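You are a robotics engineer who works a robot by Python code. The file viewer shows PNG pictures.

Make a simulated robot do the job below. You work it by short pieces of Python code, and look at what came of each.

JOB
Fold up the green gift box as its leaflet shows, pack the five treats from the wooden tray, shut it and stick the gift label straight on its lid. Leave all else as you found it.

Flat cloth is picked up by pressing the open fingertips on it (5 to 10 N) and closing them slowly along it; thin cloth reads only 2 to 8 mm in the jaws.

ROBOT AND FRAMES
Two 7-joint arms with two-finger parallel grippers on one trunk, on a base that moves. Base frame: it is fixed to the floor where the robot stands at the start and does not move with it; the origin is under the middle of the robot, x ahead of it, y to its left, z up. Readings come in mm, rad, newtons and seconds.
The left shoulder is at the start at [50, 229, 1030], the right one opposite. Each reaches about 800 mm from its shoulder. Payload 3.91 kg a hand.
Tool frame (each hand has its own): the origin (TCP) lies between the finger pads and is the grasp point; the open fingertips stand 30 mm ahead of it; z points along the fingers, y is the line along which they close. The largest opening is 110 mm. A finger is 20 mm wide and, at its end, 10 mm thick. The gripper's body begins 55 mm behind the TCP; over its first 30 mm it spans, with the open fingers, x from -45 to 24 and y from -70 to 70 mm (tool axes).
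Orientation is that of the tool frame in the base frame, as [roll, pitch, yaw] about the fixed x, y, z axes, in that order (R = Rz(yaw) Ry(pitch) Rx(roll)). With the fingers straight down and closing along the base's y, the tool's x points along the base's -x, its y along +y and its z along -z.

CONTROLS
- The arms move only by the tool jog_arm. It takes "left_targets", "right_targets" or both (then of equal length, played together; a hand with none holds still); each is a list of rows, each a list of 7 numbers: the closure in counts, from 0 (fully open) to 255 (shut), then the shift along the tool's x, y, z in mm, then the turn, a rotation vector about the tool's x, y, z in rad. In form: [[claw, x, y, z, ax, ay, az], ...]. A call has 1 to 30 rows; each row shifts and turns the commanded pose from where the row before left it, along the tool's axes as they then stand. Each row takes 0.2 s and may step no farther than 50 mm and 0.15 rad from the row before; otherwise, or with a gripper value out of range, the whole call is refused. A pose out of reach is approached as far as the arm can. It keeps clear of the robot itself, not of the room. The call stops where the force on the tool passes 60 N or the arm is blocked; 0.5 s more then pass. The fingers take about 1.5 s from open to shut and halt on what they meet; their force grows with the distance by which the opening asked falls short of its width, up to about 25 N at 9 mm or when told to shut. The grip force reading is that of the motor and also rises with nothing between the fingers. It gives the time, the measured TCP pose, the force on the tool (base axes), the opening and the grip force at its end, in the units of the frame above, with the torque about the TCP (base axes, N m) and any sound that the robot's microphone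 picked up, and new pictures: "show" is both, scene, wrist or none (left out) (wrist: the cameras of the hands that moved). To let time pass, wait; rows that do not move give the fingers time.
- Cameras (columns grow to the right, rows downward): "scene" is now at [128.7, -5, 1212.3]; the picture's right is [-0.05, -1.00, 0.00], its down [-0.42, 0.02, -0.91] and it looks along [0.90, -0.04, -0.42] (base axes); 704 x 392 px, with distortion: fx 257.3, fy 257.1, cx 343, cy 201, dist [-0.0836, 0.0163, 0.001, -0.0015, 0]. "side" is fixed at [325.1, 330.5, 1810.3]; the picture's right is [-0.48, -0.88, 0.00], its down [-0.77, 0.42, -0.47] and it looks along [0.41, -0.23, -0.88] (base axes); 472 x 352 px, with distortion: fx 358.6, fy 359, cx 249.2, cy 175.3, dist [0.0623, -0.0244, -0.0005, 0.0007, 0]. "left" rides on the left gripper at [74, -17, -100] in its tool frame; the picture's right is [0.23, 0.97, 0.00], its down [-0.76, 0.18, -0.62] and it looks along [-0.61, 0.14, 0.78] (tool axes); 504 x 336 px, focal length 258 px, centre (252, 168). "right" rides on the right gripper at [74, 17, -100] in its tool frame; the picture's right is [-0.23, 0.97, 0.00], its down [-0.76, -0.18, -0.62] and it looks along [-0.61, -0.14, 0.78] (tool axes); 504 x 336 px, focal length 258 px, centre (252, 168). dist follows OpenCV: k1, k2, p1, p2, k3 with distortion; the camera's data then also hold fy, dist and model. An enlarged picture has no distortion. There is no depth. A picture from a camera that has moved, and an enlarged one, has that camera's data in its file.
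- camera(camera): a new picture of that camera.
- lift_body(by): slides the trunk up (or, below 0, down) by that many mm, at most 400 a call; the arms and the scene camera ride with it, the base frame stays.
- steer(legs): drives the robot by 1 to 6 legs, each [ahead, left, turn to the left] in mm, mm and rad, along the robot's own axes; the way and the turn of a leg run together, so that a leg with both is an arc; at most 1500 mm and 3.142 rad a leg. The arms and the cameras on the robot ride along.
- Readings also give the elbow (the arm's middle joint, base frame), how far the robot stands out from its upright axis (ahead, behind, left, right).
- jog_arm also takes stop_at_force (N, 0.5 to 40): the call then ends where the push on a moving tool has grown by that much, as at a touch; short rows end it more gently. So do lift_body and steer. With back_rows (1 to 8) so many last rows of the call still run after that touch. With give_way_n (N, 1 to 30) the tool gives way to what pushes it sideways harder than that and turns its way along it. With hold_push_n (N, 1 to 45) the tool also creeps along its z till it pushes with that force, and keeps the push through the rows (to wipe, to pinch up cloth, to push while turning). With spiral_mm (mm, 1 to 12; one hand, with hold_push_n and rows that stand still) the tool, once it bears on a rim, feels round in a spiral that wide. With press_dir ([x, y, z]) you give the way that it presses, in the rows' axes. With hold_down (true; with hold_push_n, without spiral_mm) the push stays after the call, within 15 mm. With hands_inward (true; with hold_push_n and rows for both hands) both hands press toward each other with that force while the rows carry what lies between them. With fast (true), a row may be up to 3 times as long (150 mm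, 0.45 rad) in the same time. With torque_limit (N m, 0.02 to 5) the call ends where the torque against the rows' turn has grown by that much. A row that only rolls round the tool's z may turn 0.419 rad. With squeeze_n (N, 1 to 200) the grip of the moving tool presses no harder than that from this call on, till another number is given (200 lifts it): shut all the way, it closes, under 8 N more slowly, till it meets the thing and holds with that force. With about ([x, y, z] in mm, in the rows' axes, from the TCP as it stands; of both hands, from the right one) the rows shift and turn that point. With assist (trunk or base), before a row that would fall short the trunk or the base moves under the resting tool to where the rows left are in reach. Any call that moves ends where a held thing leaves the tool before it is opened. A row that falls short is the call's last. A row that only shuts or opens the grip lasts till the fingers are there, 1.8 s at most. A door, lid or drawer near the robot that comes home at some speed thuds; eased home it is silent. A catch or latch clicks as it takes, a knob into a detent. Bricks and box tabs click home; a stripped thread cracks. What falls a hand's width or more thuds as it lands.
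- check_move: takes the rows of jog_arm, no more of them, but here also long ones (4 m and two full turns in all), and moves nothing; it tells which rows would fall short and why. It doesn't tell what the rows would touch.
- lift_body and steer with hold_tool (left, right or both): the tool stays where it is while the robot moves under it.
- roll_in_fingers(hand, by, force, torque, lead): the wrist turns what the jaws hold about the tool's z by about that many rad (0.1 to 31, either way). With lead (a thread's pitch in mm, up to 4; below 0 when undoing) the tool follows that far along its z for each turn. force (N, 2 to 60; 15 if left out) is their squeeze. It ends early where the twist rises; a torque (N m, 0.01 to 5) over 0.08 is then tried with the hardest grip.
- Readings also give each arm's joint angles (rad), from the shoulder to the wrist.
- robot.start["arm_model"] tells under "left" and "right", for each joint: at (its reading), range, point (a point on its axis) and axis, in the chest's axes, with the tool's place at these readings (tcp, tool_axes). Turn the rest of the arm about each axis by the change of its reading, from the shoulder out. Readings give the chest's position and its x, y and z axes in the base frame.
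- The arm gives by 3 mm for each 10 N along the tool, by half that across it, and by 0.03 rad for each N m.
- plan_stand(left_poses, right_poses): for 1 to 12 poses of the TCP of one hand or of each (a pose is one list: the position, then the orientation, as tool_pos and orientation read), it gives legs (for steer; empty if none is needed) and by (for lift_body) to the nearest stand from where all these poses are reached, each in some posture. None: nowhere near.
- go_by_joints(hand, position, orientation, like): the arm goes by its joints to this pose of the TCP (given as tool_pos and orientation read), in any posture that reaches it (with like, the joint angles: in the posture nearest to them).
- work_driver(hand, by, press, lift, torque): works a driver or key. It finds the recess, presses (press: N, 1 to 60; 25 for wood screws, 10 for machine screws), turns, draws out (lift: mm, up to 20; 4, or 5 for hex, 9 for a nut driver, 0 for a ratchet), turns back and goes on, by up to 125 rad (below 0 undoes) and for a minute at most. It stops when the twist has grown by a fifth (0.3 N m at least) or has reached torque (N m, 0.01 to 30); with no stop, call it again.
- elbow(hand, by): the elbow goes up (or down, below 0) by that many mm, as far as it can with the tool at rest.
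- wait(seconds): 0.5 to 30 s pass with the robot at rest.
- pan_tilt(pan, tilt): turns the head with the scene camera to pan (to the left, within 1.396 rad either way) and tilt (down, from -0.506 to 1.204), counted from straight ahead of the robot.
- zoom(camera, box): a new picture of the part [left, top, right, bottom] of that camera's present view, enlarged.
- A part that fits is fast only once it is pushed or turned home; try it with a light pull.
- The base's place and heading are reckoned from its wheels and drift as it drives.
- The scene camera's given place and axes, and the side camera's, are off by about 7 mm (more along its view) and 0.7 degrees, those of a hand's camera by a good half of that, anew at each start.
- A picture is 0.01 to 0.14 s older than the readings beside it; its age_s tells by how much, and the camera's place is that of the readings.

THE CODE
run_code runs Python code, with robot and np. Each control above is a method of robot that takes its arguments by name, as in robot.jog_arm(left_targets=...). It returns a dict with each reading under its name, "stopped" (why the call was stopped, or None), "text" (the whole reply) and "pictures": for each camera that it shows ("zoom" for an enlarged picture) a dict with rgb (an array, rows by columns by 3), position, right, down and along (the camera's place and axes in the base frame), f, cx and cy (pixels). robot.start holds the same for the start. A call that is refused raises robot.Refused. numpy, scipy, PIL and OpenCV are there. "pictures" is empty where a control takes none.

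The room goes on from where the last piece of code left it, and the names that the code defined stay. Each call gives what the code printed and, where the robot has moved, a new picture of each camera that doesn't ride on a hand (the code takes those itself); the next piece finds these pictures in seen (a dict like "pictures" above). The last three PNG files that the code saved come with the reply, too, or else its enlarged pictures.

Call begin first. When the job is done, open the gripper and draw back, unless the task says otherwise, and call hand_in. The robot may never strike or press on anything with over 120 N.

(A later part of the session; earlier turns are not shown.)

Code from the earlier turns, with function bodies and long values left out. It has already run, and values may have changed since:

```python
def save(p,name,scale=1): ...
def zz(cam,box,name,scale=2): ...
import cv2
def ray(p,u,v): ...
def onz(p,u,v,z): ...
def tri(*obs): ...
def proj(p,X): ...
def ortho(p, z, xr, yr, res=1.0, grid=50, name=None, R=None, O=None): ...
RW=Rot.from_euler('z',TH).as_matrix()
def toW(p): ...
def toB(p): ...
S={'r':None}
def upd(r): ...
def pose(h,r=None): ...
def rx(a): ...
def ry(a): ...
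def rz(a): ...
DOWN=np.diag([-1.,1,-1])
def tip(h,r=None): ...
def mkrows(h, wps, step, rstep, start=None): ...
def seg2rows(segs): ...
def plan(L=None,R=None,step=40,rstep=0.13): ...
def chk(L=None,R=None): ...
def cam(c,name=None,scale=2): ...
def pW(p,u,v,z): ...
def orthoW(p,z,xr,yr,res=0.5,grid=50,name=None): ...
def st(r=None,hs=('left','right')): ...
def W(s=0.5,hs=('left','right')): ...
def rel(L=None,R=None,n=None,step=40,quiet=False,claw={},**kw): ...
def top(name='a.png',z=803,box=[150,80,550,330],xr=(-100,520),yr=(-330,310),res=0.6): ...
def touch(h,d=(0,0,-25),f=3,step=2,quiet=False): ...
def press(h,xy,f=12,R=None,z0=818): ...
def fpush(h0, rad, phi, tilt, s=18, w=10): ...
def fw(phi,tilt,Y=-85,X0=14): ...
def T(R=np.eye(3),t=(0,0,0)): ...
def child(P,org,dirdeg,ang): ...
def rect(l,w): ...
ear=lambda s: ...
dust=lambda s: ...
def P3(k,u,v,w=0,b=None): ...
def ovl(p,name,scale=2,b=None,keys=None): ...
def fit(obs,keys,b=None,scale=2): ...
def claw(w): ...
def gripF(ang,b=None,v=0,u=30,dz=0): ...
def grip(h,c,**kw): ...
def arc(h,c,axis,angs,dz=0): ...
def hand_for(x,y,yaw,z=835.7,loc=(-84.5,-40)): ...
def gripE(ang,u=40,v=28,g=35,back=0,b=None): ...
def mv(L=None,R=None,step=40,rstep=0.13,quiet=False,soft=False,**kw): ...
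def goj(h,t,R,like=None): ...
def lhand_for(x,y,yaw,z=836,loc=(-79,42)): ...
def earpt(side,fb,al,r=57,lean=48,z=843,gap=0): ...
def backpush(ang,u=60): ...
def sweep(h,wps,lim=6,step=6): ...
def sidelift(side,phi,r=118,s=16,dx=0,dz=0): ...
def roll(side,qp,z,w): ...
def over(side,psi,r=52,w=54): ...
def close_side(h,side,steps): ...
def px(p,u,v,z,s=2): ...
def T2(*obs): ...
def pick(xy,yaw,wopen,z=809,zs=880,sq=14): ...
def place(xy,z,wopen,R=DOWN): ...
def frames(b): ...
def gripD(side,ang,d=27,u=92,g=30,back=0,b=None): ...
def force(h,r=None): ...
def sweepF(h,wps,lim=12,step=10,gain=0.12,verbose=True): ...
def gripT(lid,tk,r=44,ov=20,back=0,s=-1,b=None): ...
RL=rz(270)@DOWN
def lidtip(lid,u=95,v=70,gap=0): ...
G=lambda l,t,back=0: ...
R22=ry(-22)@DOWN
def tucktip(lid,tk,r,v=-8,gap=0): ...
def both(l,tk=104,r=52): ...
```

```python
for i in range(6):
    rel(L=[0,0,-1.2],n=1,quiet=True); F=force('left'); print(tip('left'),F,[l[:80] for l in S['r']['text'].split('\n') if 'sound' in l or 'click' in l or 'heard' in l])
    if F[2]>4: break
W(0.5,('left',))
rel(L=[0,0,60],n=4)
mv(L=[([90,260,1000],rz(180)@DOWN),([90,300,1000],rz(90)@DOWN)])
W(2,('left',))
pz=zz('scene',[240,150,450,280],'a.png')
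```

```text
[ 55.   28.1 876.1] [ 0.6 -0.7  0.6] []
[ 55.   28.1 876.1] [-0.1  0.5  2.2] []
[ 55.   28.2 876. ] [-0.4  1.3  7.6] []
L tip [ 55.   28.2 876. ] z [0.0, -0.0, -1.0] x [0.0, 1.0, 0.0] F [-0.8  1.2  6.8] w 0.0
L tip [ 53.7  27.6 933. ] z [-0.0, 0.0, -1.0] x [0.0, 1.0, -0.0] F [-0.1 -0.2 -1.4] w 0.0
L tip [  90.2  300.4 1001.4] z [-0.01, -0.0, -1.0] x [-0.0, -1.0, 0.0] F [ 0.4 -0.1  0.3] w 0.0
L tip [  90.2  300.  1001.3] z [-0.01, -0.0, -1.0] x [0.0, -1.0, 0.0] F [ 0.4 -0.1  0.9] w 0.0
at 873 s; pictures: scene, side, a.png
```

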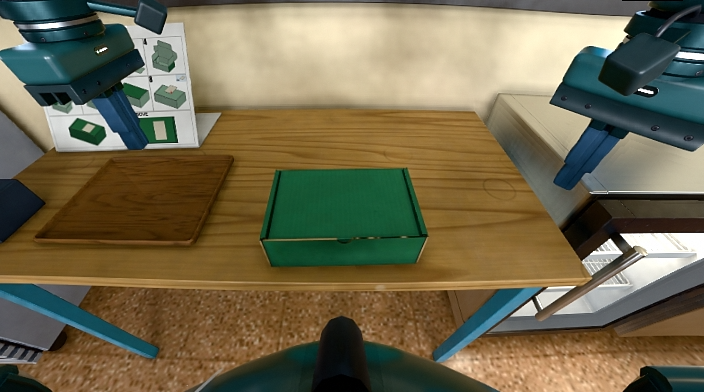

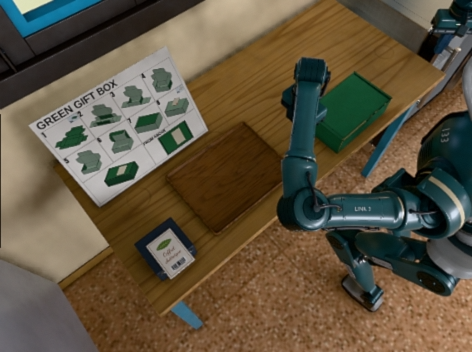

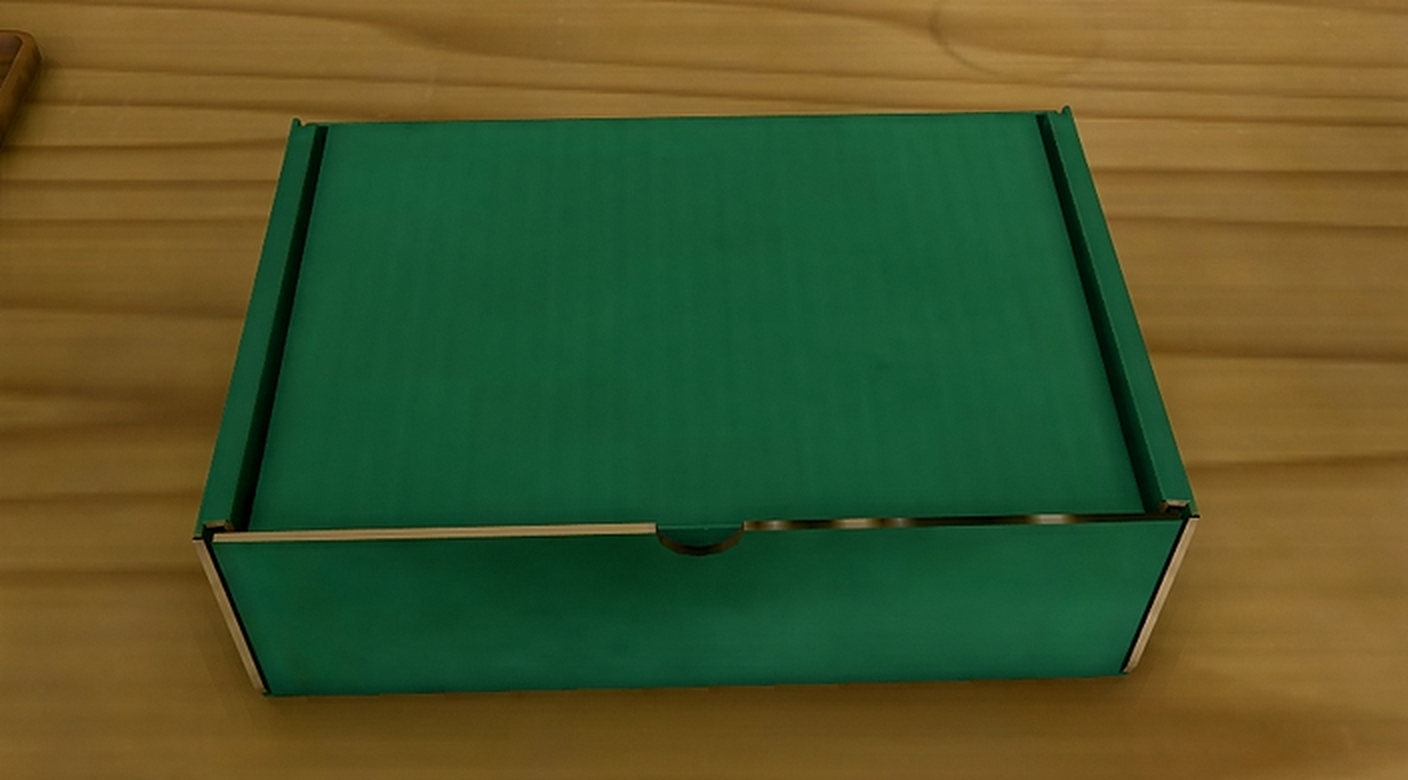

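```python
mv(L=[([0,200,1000],rz(90)@DOWN)],quiet=True)
zz('side',[120,200,220,300],'a.png')
zz('side',[95,110,205,200],'b.png')
print(S['r']['text'])
```

```text
t: 874.5
left_tool_pos: [690.6, -182.0, 1029.7]
left_orientation: [-3.139, 0.003, -1.356]
left_contact_force: [0.5, 0.1, -0.1]
left_torque: [-0.02, -0.02, -0.02]
left_width: 0.0
left_grasp_force: 17.6
left_joint angles: [2.288, 0.871, -1.677, 2.169, -0.942, 1.681, -0.26]
left_elbow: [540.9, 76.3, 1173.9]
right_tool_pos: [801.6, -597.4, 1029.0]
right_orientation: [3.141, 0.0, 2.572]
right_contact_force: [0.2, -0.5, -0.2]
right_torque: [0.02, 0.0, 0.0]
right_width: 0.2
right_grasp_force: 19.3
right_joint angles: [2.072, 1.122, -1.47, 2.119, -1.077, 1.911, -1.262]
right_elbow: [712.1, -862.5, 1107.1]
left joints allow a turn about the tool's z of: [2.967, -3.665]
trunk travel left (down, up): [-254.0, 249.0]
robot x, y, heading: [424.0, -412.1, 0.219]
stands out: [383.0, 295.0, 515.0, 562.0]
chest position: [427.4, -415.1, 1035.5]
chest axes: [[0.9769, 0.2135, 0.0], [-0.2135, 0.9769, 0.0], [0.0, 0.0, 1.0]]
head pan, tilt: [0.0, 0.799]
at 875 s; pictures: scene, side, a.png, b.png
```

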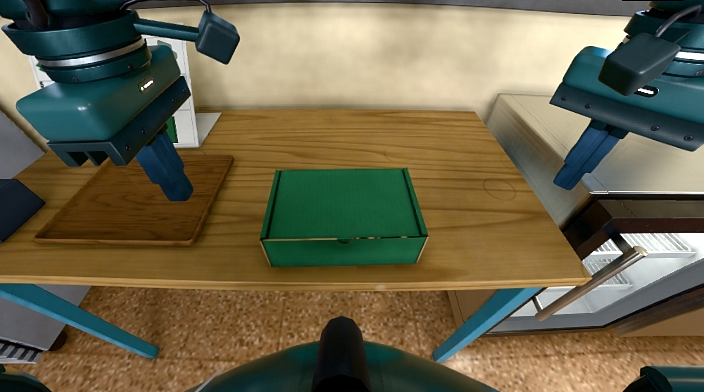

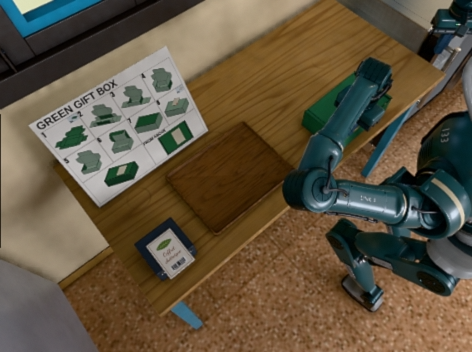

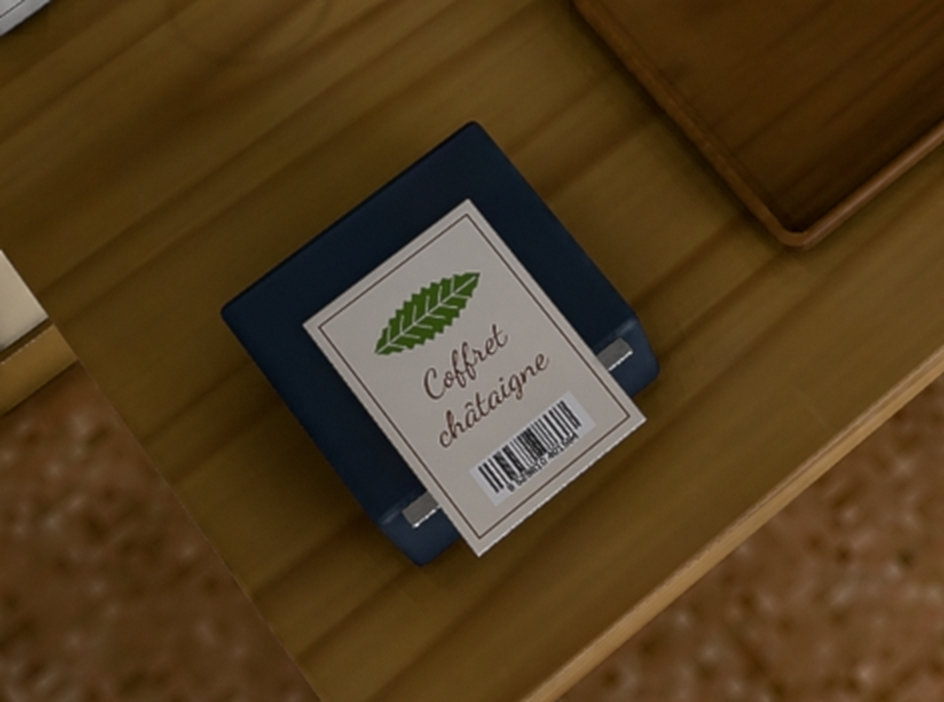

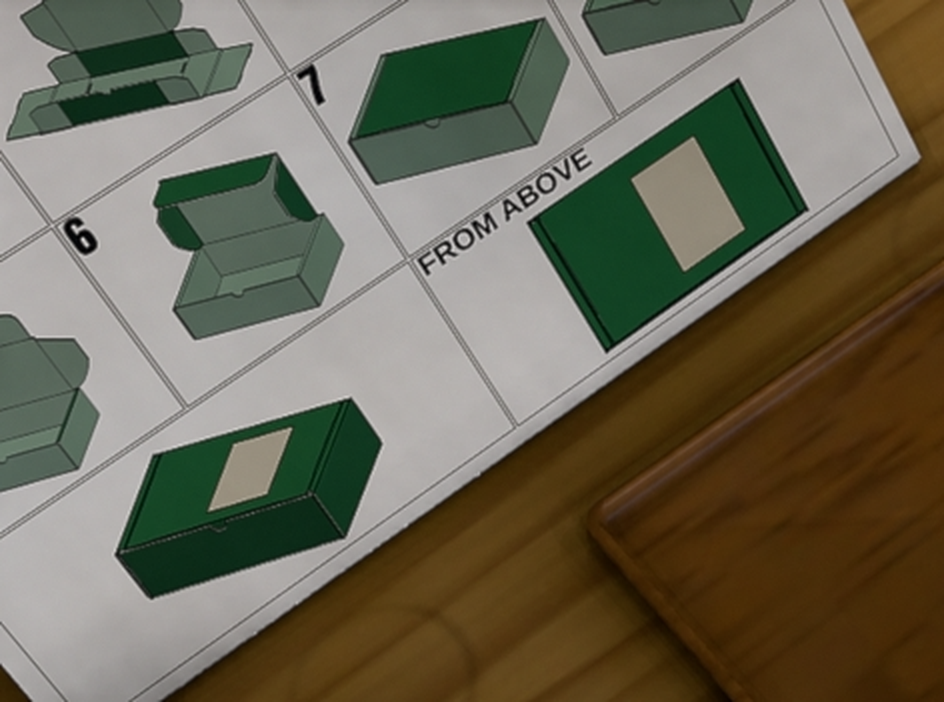

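```python
mv(L=[([0,200,900],rz(90)@DOWN)],quiet=True)
r=upd(robot.pan_tilt(pan=1.15,tilt=0.6)); ps=r['pictures']['scene']; save(ps,'a.png',2)
```

```text
at 878 s; pictures: scene, side, a.png
```

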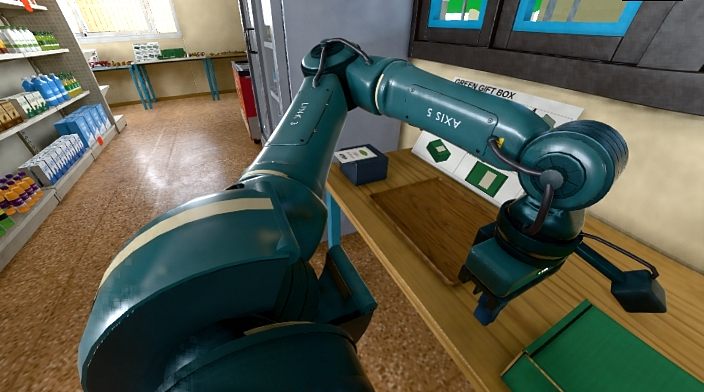

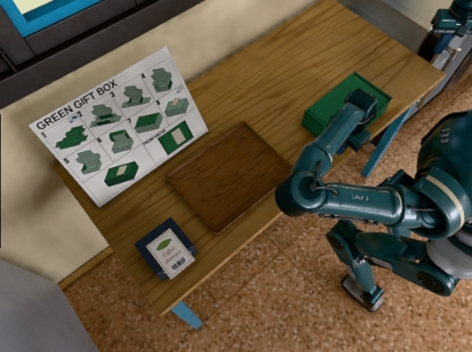

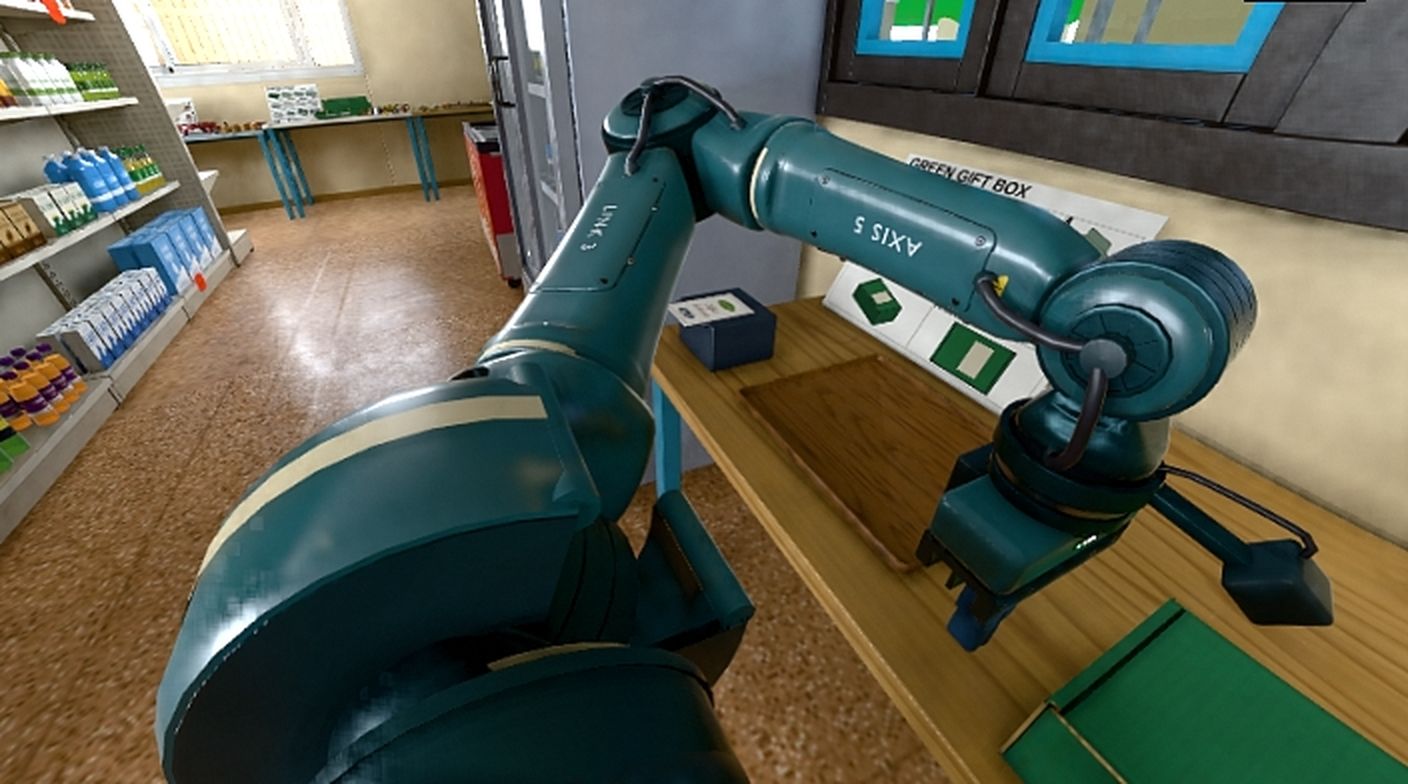

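```python
for q in [(690,470),(650,480),(524,290),(0,540),(240,262)]: print(px(ps,*q,0))
pz1=zz('scene',[310,125,400,195],'a.png')
pside=zz('side',[120,200,220,300],'b.png')
```

```text
[ 320.1 1330.     0. ]
[ 175.7 1339.6    0. ]
[  68.1 3242.8    0. ]
[-1842.   1906.1     0. ]
[-1854.5  4854.7     0. ]
at 878 s; pictures: a.png, b.png
```

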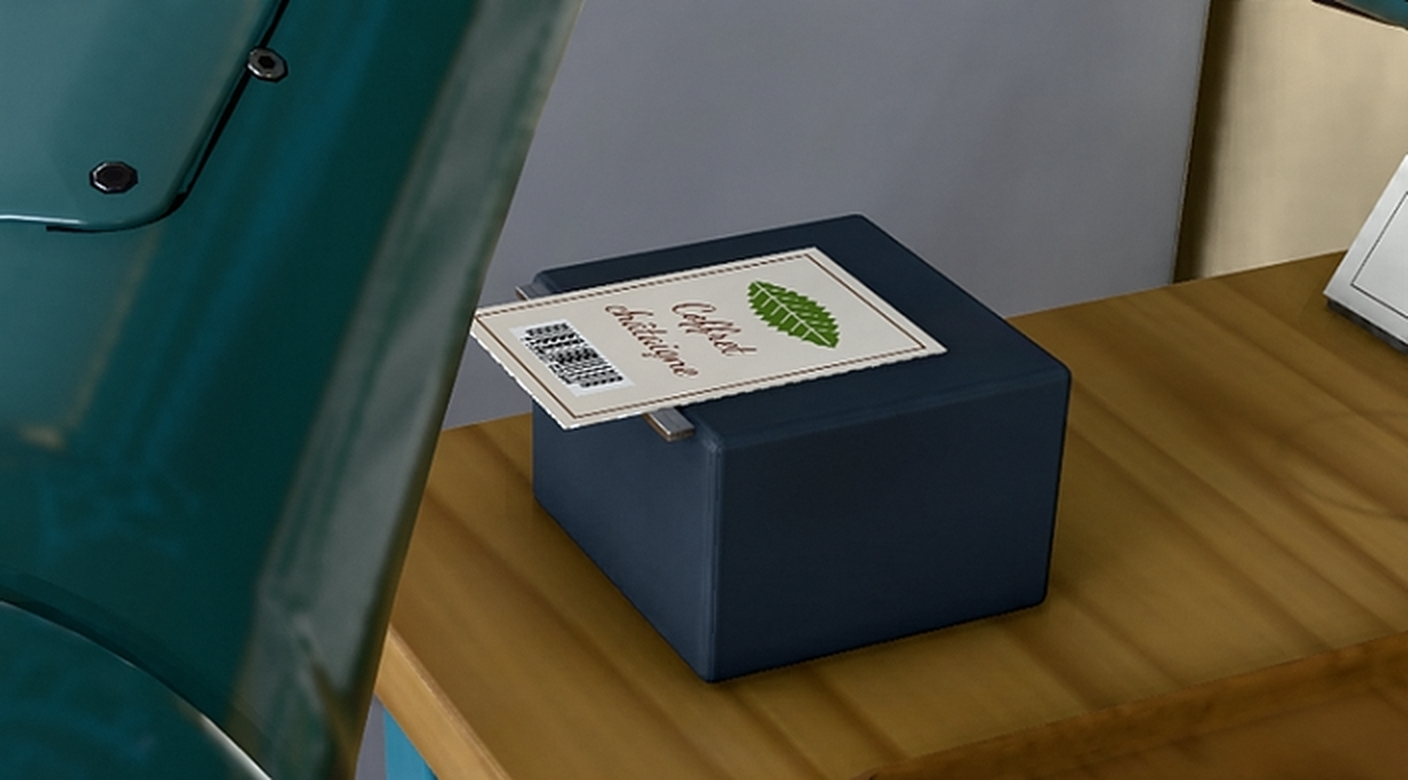

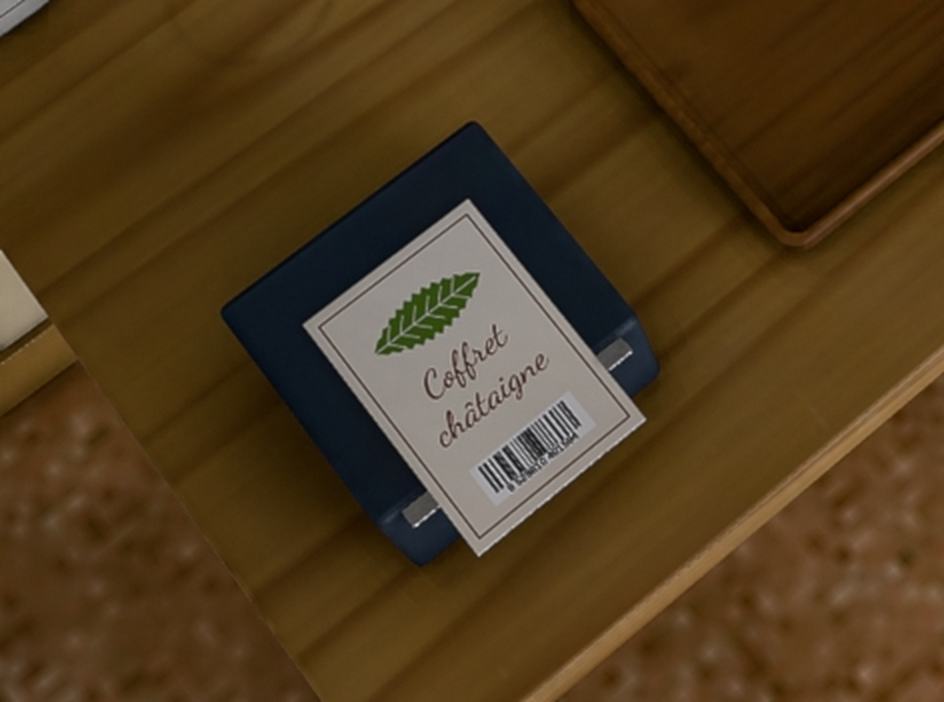

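```python
print('FR',T2((pz1,946,350),(pside,469,199)))
print('FL',T2((pz1,815,247),(pside,303,324)))
print('NR',T2((pz1,567,430),(pside,646,420)))
print('blockbase',px(pz1,712,683,800),px(pz1,1045,603,800),px(pz1,535,497,800))
for z in (874,):
    print([px(pside,*q,z) for q in [(469,199),(303,324),(646,420),(478,555),(632,351),(416,526)]])
r=upd(robot.pan_tilt(pan=0,tilt=0.8))
```

```text
FR (array([146.8, 723. , 876.6]), [0.0, 0.0])
FL (array([147. , 798.9, 877.6]), [0.1, 0.1])
NR (array([ 33.6, 723.4, 875. ]), [0.2, 0.2])
blockbase [ 69. 705. 800.] [175.8 705.5 800. ] [ 68.8 825.5 800. ]
[array([147.9, 722.9, 874. ]), array([148.4, 799. , 874. ]), array([ 33.7, 723.4, 874. ]), array([ 34.3, 799.1, 874. ]), array([ 58.1, 711.5, 874. ]), array([ 57.7, 810.1, 874. ])]
at 880 s; pictures: scene, side
```

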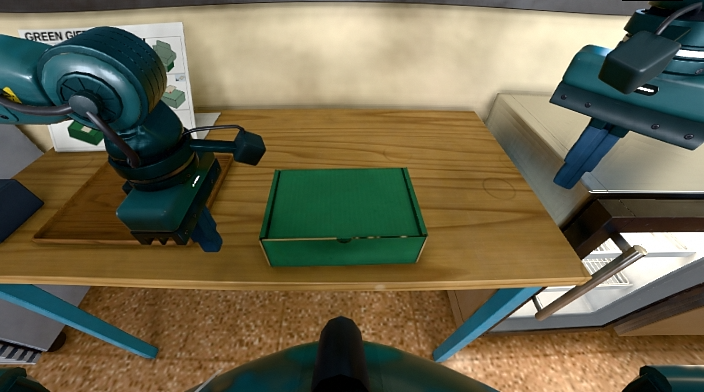

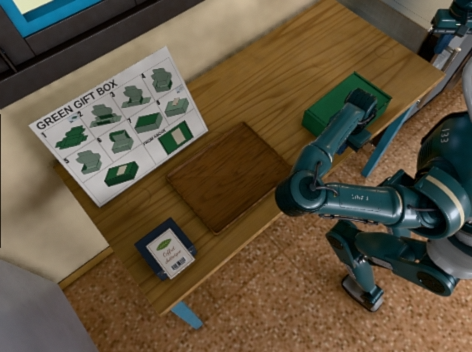

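```python
mv(L=[([0,220,1000],rz(90)@DOWN)],quiet=True)
r=upd(robot.steer(legs=[[-215,0,0],[0,430,0]])); st()
print(toW(S['r']['chest position']),S['r']['robot x, y, heading'])
HX=np.c_[[0,-1.,0],[0,0,-1],[1,0,0]]; print(np.linalg.det(HX))
chk(L=[([-60,761,960],ry(-45)@rz(90)@DOWN),([-30,761,876],HX),([53,761,876],HX),([53,761,930],HX)])
r=upd(robot.pan_tilt(pan=0.45,tilt=0.65)); ps=r['pictures']['scene']; save(ps,'a.png',2)
```

```text
L tip [-217.9  656.2  998.8] z [0.0, 0.0, -1.0] x [0.0, -1.0, -0.0] F [ 0.2  0.3 -0.5] w 0.0
R tip [-194.9  205.8  998.7] z [0.0, -0.0, -1.0] x [-0.71, 0.71, -0.0] F [ 0.1 -0.   0.4] w 0.2
[-522.3  465.3 1034.3] [120.7, -36.6, 0.218]
1.0
left hand would fall short: row 2, 3, 4 (row 2: joint 4, 5 at its end (1 is at the shoulder); short by 53.0 mm and 0.384 rad; another posture of the arm reaches the last pose; with assist the robot looks for a place from which the rows are in reach)
at 888 s; pictures: scene, side, a.png
```

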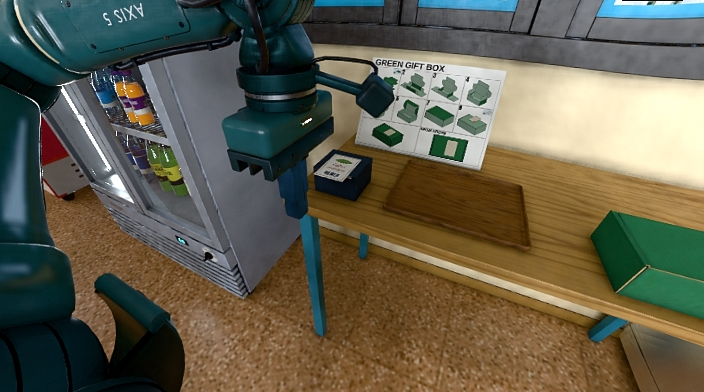

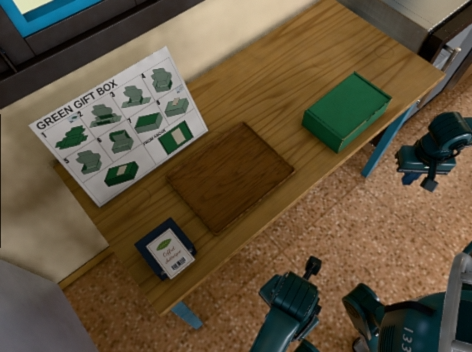

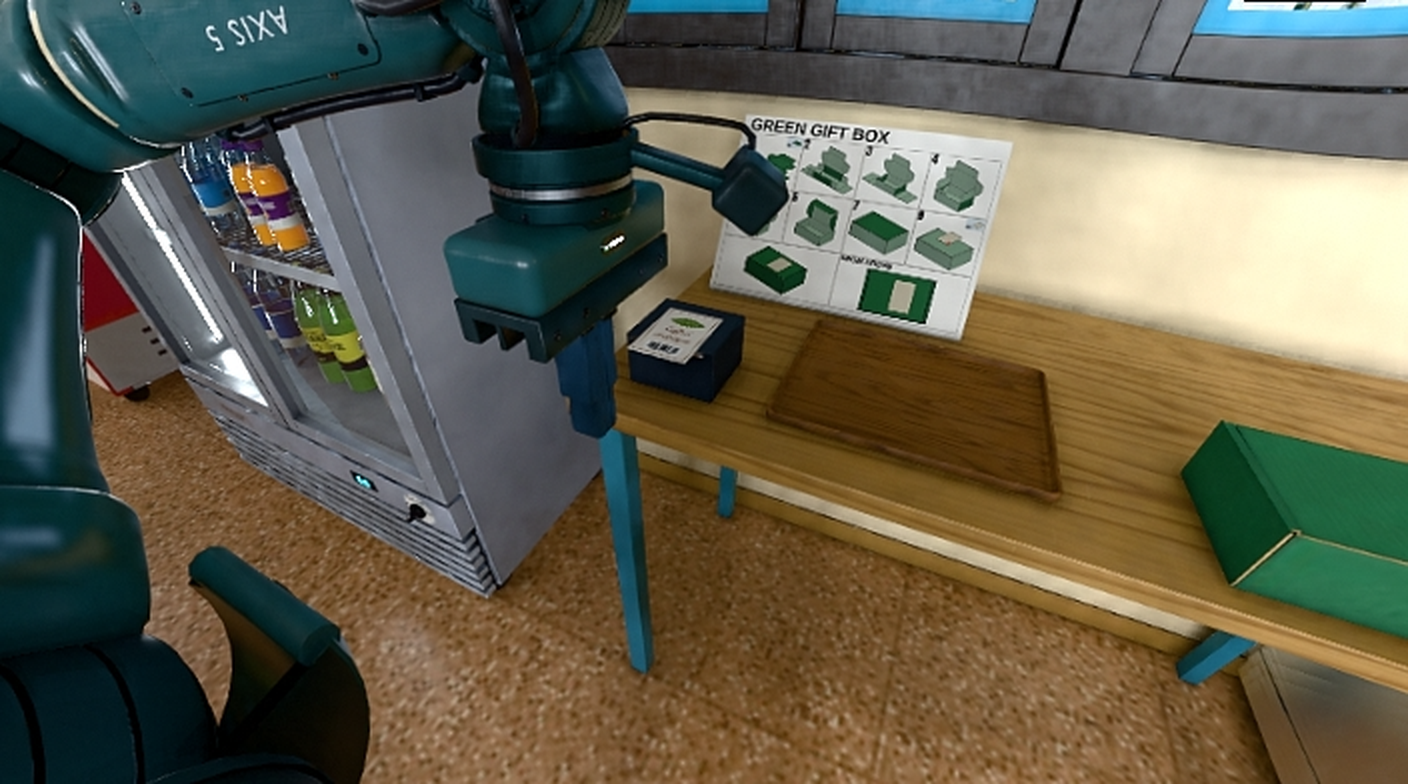

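```python
pf=zz('scene',[415,120,485,170],'a.png')
r=upd(robot.steer(legs=[[-80,0,0]])); st()
print(toW(S['r']['chest position']))
chk(L=[([-60,761,960],ry(-45)@rz(90)@DOWN),([-30,761,876],HX),([53,761,876],HX),([53,761,930],HX)])
chk(L=[([-60,700,960],ry(-45)@rz(90)@DOWN),([-30,700,960],HX),([-30,761,876],HX),([53,761,876],HX),([53,761,930],HX)])
```

```text
L tip [-297.5  655.1  999.1] z [0.0, 0.0, -1.0] x [0.0, -1.0, -0.0] F [-0.7 -0.3  1.2] w 0.0
R tip [-274.9  204.7  999.6] z [0.0, -0.0, -1.0] x [-0.71, 0.71, -0.0] F [-0.   0.3  1. ] w 0.2
[-603.   463.5 1032.8]
left hand would fall short: row 2, 3, 4 (row 2: joint 5 at its end (1 is at the shoulder); short by 50.0 mm and 0.367 rad; another posture of the arm reaches the last pose; with assist the robot looks for a place from which the rows are in reach)
left hand would fall short: row 2, 3, 4, 5 (row 2: joint 5 at its end (1 is at the shoulder); short by 11.0 mm and 0.297 rad; another posture of the arm reaches the last pose; with assist the robot looks for a place from which the rows are in reach)
at 890 s; pictures: scene, side, a.png
```

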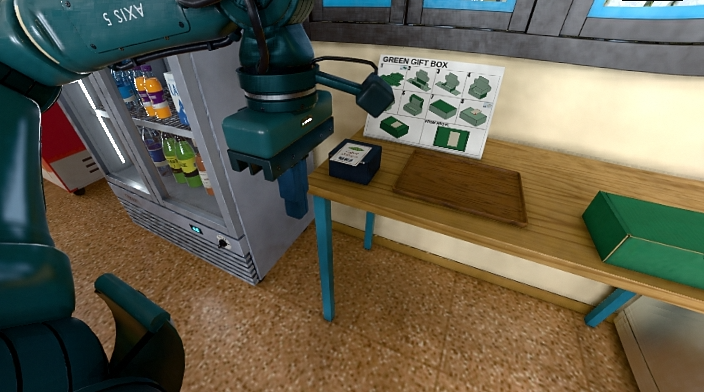

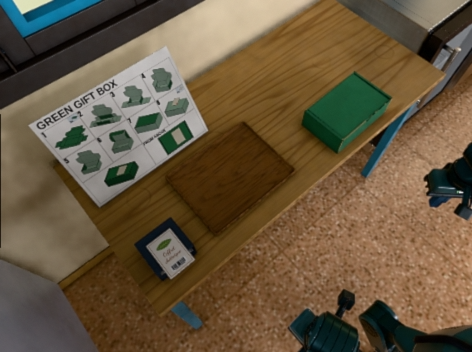

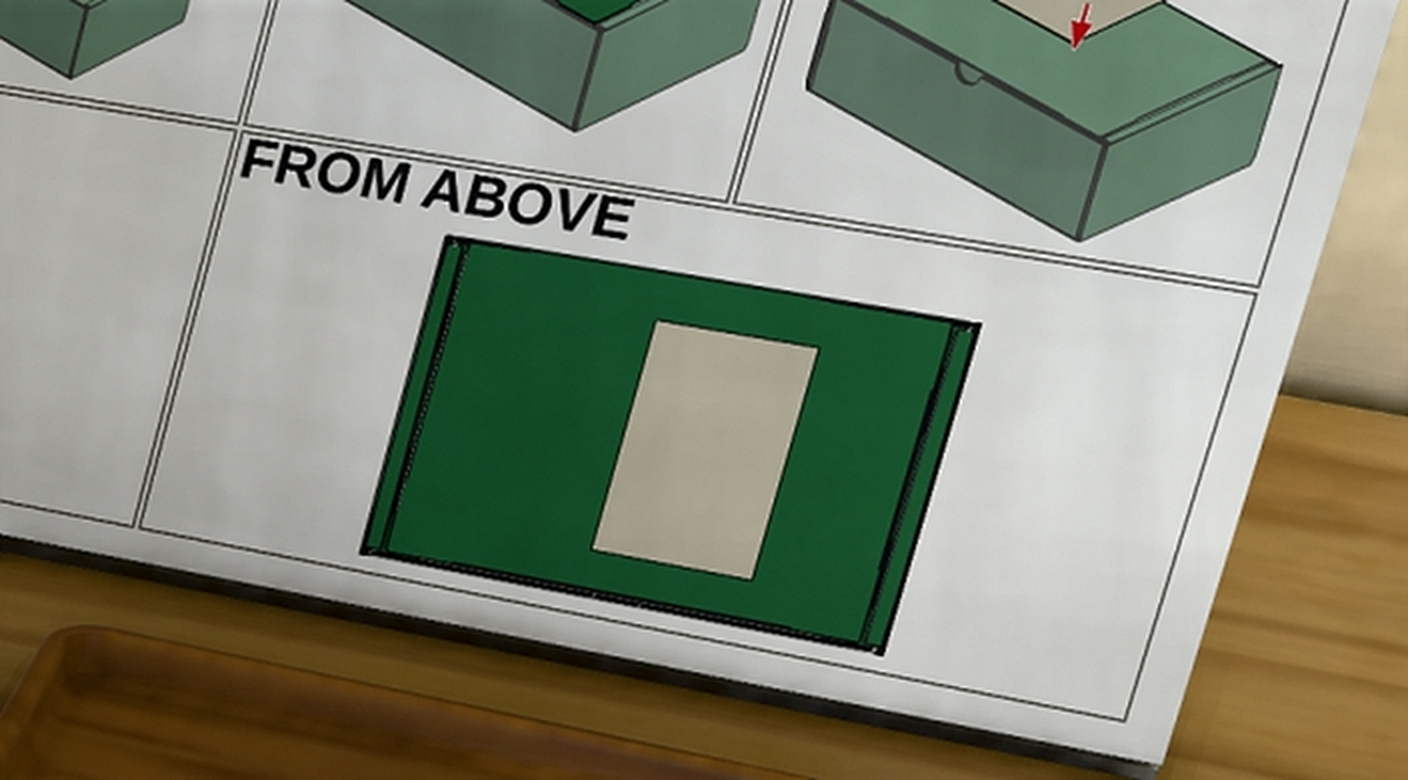

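```python
Hm=cv2.getPerspectiveTransform(np.float32([(447,237),(980,325),(882,654),(362,552)]),np.float32([(82,124),(82,-124),(-82,-124),(-82,124)]))
Lc=cv2.perspectiveTransform(np.float32([[(657,321),(819,348),(752,580),(592,549)]]),Hm)[0]; print(Lc,Lc.mean(0))
mv(L=[([-100,700,980],ry(-45)@rz(90)@DOWN,claw(40))])
print(S['r']['left_joint angles'])
try: goj('left',[-60,740,930],HX,like=[1.0,0.6,-1.2,1.7,0.0,-0.7,-1.5])
except robot.Refused as e: print(e)
print(toW(S['r']['left_elbow']))
chk(L=[([-30,761,876],HX),([53,761,876],HX),([53,761,930],HX),([0,740,950],HX)])
```

```text
[[ 58.2  17.2]
 [ 58.5 -57.9]
 [-58.5 -58. ]
 [-58.4  17.5]] [ -0.  -20.3]
L tip [-98.5 700.2 979.2] z [0.71, 0.0, -0.71] x [0.0, -1.0, 0.0] F [ 0.1 -0.2  0.8] w 40.1
[2.14, 1.077, -1.843, 2.192, -1.936, 1.264, -0.384]
L tip [-60.6 740.  929.2] z [1.0, 0.0, 0.0] x [0.0, -1.0, 0.0] F [ 0.2 -0.  -0.6] w 40.1
[1.415, 1.248, -1.815, 2.26, -0.443, -1.079, -2.836]
[-438.   981.  1012.7]
every row is in reach
at 895 s; pictures: scene, side
```

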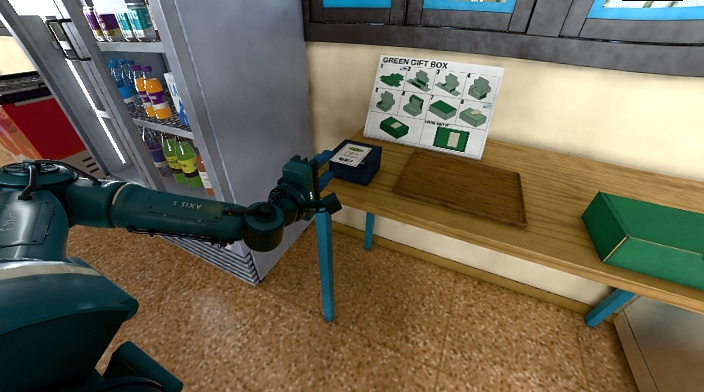

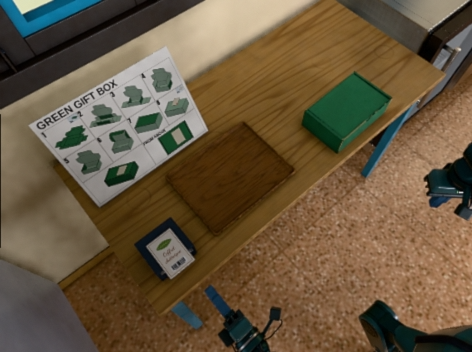

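```python
HY=rx(180)@HX; print(HY.round(2))
print([l for l in S['r']['text'].split('\n') if 'allow' in l])
mv(L=[([-60,745,925],rx(60)@HX),([-60,750,920],rx(120)@HX),([-60,755,910],HY),([-10,761,876],HY)])
print(S['r']['left_joint angles'])
pl=cam('left','a.png'); pz=zz('scene',[300,120,400,200],'b.png'); pside=zz('side',[120,200,240,320],'c.png')
```

```text
[[ 0.  0.  1.]
 [ 1.  0.  0.]
 [-0.  1.  0.]]
[]
L tip [-59.8 741.9 926.2] z [1.0, -0.01, 0.0] x [-0.01, -0.88, -0.47] F [ 0.  -0.3 -0.5] w 40.1
  >> ['left hand out of reach, approached as far as the arm can: row 5 (row 5: joint 3, 7 at its end (1 is at the sho']
['left hand out of reach, approached as far as the arm can: row 5 (row 5: joint 3, 7 at its end (1 is at the shoulder); short by 1.0 mm and 0.087 rad)']
Traceback (most recent call last):
  File "code133", line 3, in <module>
    mv(L=[([-60,745,925],rx(60)@HX),([-60,750,920],rx(120)@HX),([-60,755,910],HY),([-10,761,876],HY)])
    ~~^^^^^^^^^^^^^^^^^^^^^^^^^^^^^^^^^^^^^^^^^^^^^^^^^^^^^^^^^^^^^^^^^^^^^^^^^^^^^^^^^^^^^^^^^^^^^^^^
  File "code35", line 9, in mv
    st(r,list(rows)); print([l for l in r['text'].split('\n') if 'out of reach' in l or 'stopped' in l]); raise RuntimeError('move fell short')
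                                                                                                          ^^^^^^^^^^^^^^^^^^^^^^^^^^^^^^^^^^^^^
RuntimeError: move fell short
at 897 s; pictures: scene, side
```

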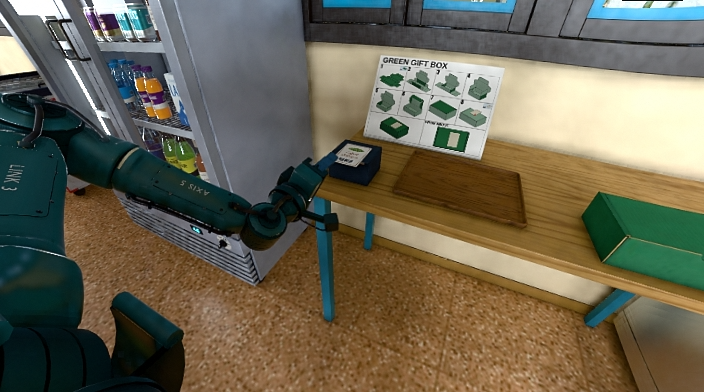

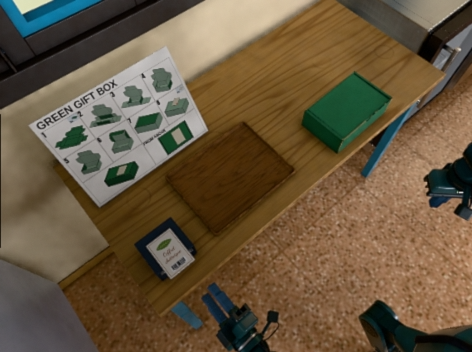

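```python
mv(L=[([-60,745,925],HX),([-20,761,900],rx(-90)@HX)])
plu=cam('left','a.png')
mv(L=[([-10,761,876],HY)])
print(S['r']['left_joint angles'],toW(S['r']['left_elbow']))
pl=cam('left','b.png'); pside=zz('side',[120,200,240,320],'c.png')
```

```text
L tip [-19.2 761.  897.6] z [1.0, 0.01, 0.0] x [-0.01, 0.0, 1.0] F [ 0.   0.2 -0.1] w 40.1
L tip [ -9.3 761.1 879.6] z [1.0, -0.01, -0.01] x [0.01, 1.0, 0.0] F [ 0.4 -0.2 -0.9] w 40.1
[1.183, 1.168, -1.639, 1.998, -0.569, -0.92, 0.394] [-424.5  970.9  980.5]
at 904 s; pictures: scene, side, a.png, b.png, c.png
```

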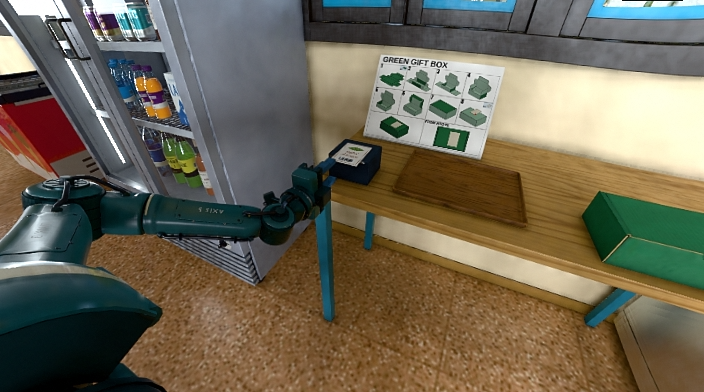

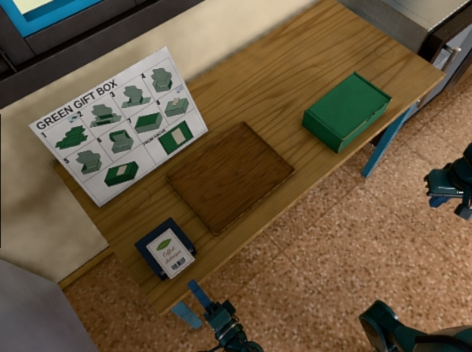

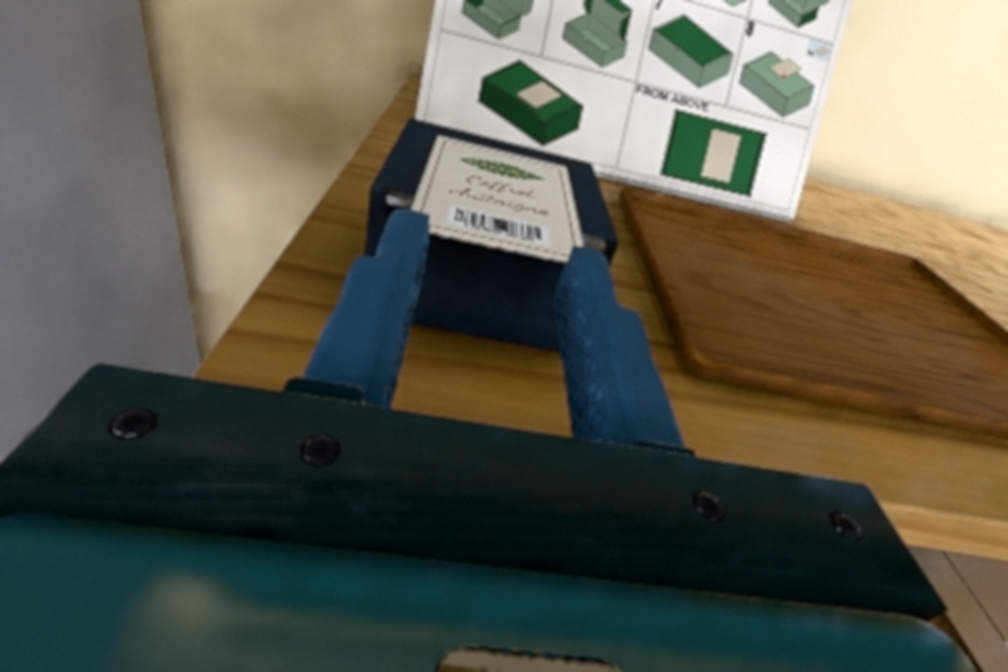

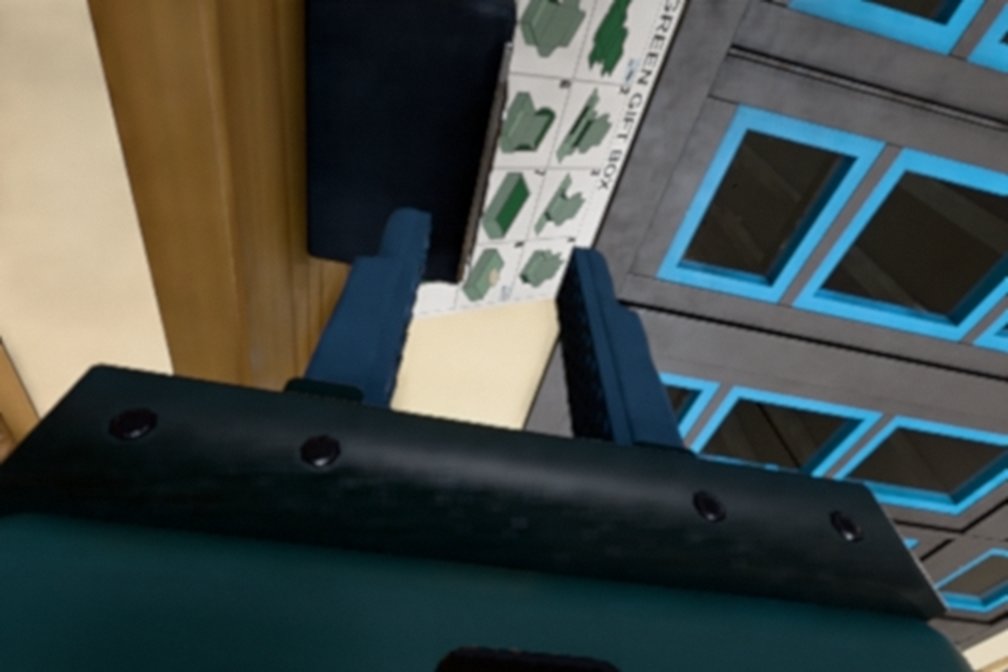

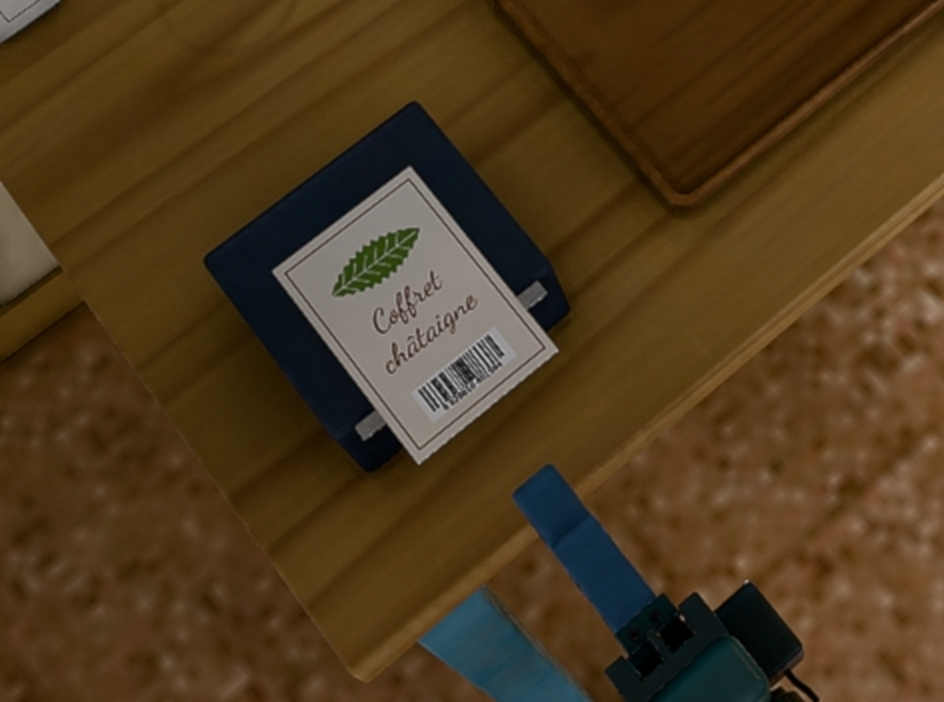

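```python
print('label side',[px(pside,*q,875.5) for q in [(418,463),(558,349),(273,271),(409,166)]])
print('finger',[px(pside,*q,907) for q in [(513,495),(551,463)]],[px(pside,*q,907) for q in [(617,634),(657,600)]])
print('label wrist',[px(plu,*q,876) for q in [(438,135),(566,166)]], px(plu,429,234,876),px(plu,570,264,876))
def rayW(p,u,v):
    o,d=ray(p,(u+0.5)/2-0.5,(v+0.5)/2-0.5); return toW(o),d@RW
for q in [(506,45),(467,280),(487,160)]:
    o,d=rayW(pl,*q); print([o+d*(X-o[0])/d[0] for X in (33,38)])
zz('left',[200,0,320,160],'a.png')
```

```text
label side [array([ 34.1, 799. , 875.5]), array([ 34. , 723.1, 875.5]), array([147.3, 798.8, 875.5]), array([147.9, 723.5, 875.5])]
finger [array([-12.1, 776.1, 907. ]), array([-12. , 756.3, 907. ])] [array([-83.9, 777.2, 907. ]), array([-84.2, 756.9, 907. ])]
label wrist [array([145.6, 795.1, 876. ]), array([145.6, 720.5, 876. ])] [ 30.5 785.8 876. ] [ 30.7 729.  876. ]
[array([ 33. , 808.3, 869.8]), array([ 38. , 807.5, 870. ])]
[array([ 33. , 724.8, 873.4]), array([ 38. , 721.5, 873.7])]
[array([ 33. , 773.4, 871.3]), array([ 38. , 771.6, 871.5])]
at 904 s; pictures: a.png
```

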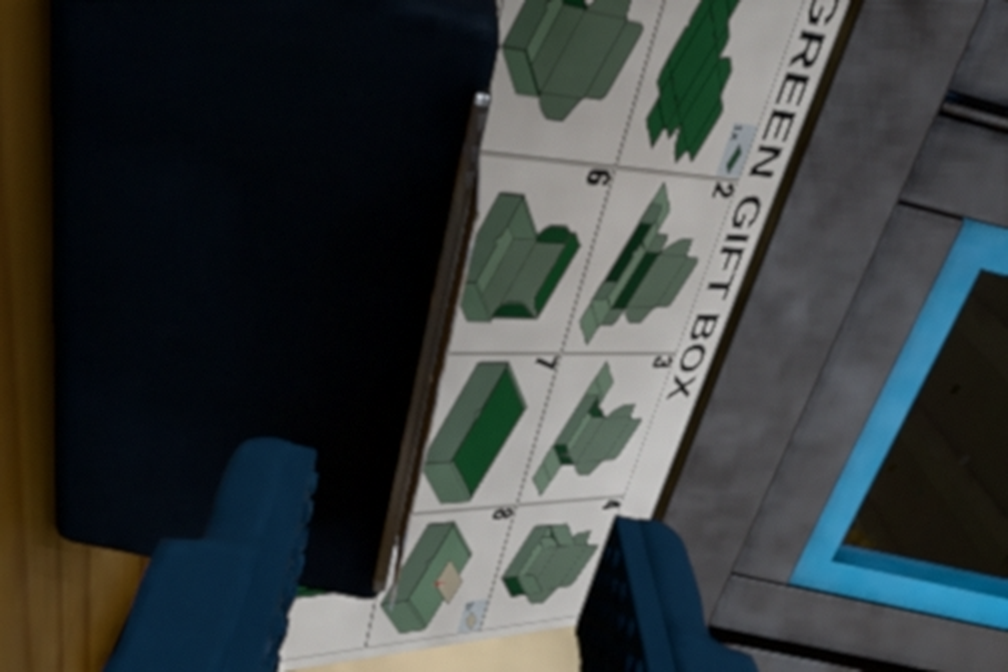

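```python
mv(L=[([20,757,873.5],HY,claw(22))],step=10)
mv(L=[([50,757,873.5],HY)],step=5,stop_at_force=4)
pl=cam('left','a.png'); zz('left',[190,20,320,200],'b.png'); pside=zz('side',[140,220,220,300],'c.png')
```

```text
L tip [ 19.1 757.6 873.1] z [1.0, -0.0, 0.0] x [0.0, 1.0, 0.0] F [0.2 0.1 0.5] w 22.1
L tip [ 50.3 756.7 873.5] z [1.0, 0.0, 0.0] x [-0.0, 1.0, -0.0] F [-0.  -0.1 -0.1] w 22.1
at 907 s; pictures: scene, side, a.png, b.png, c.png
```

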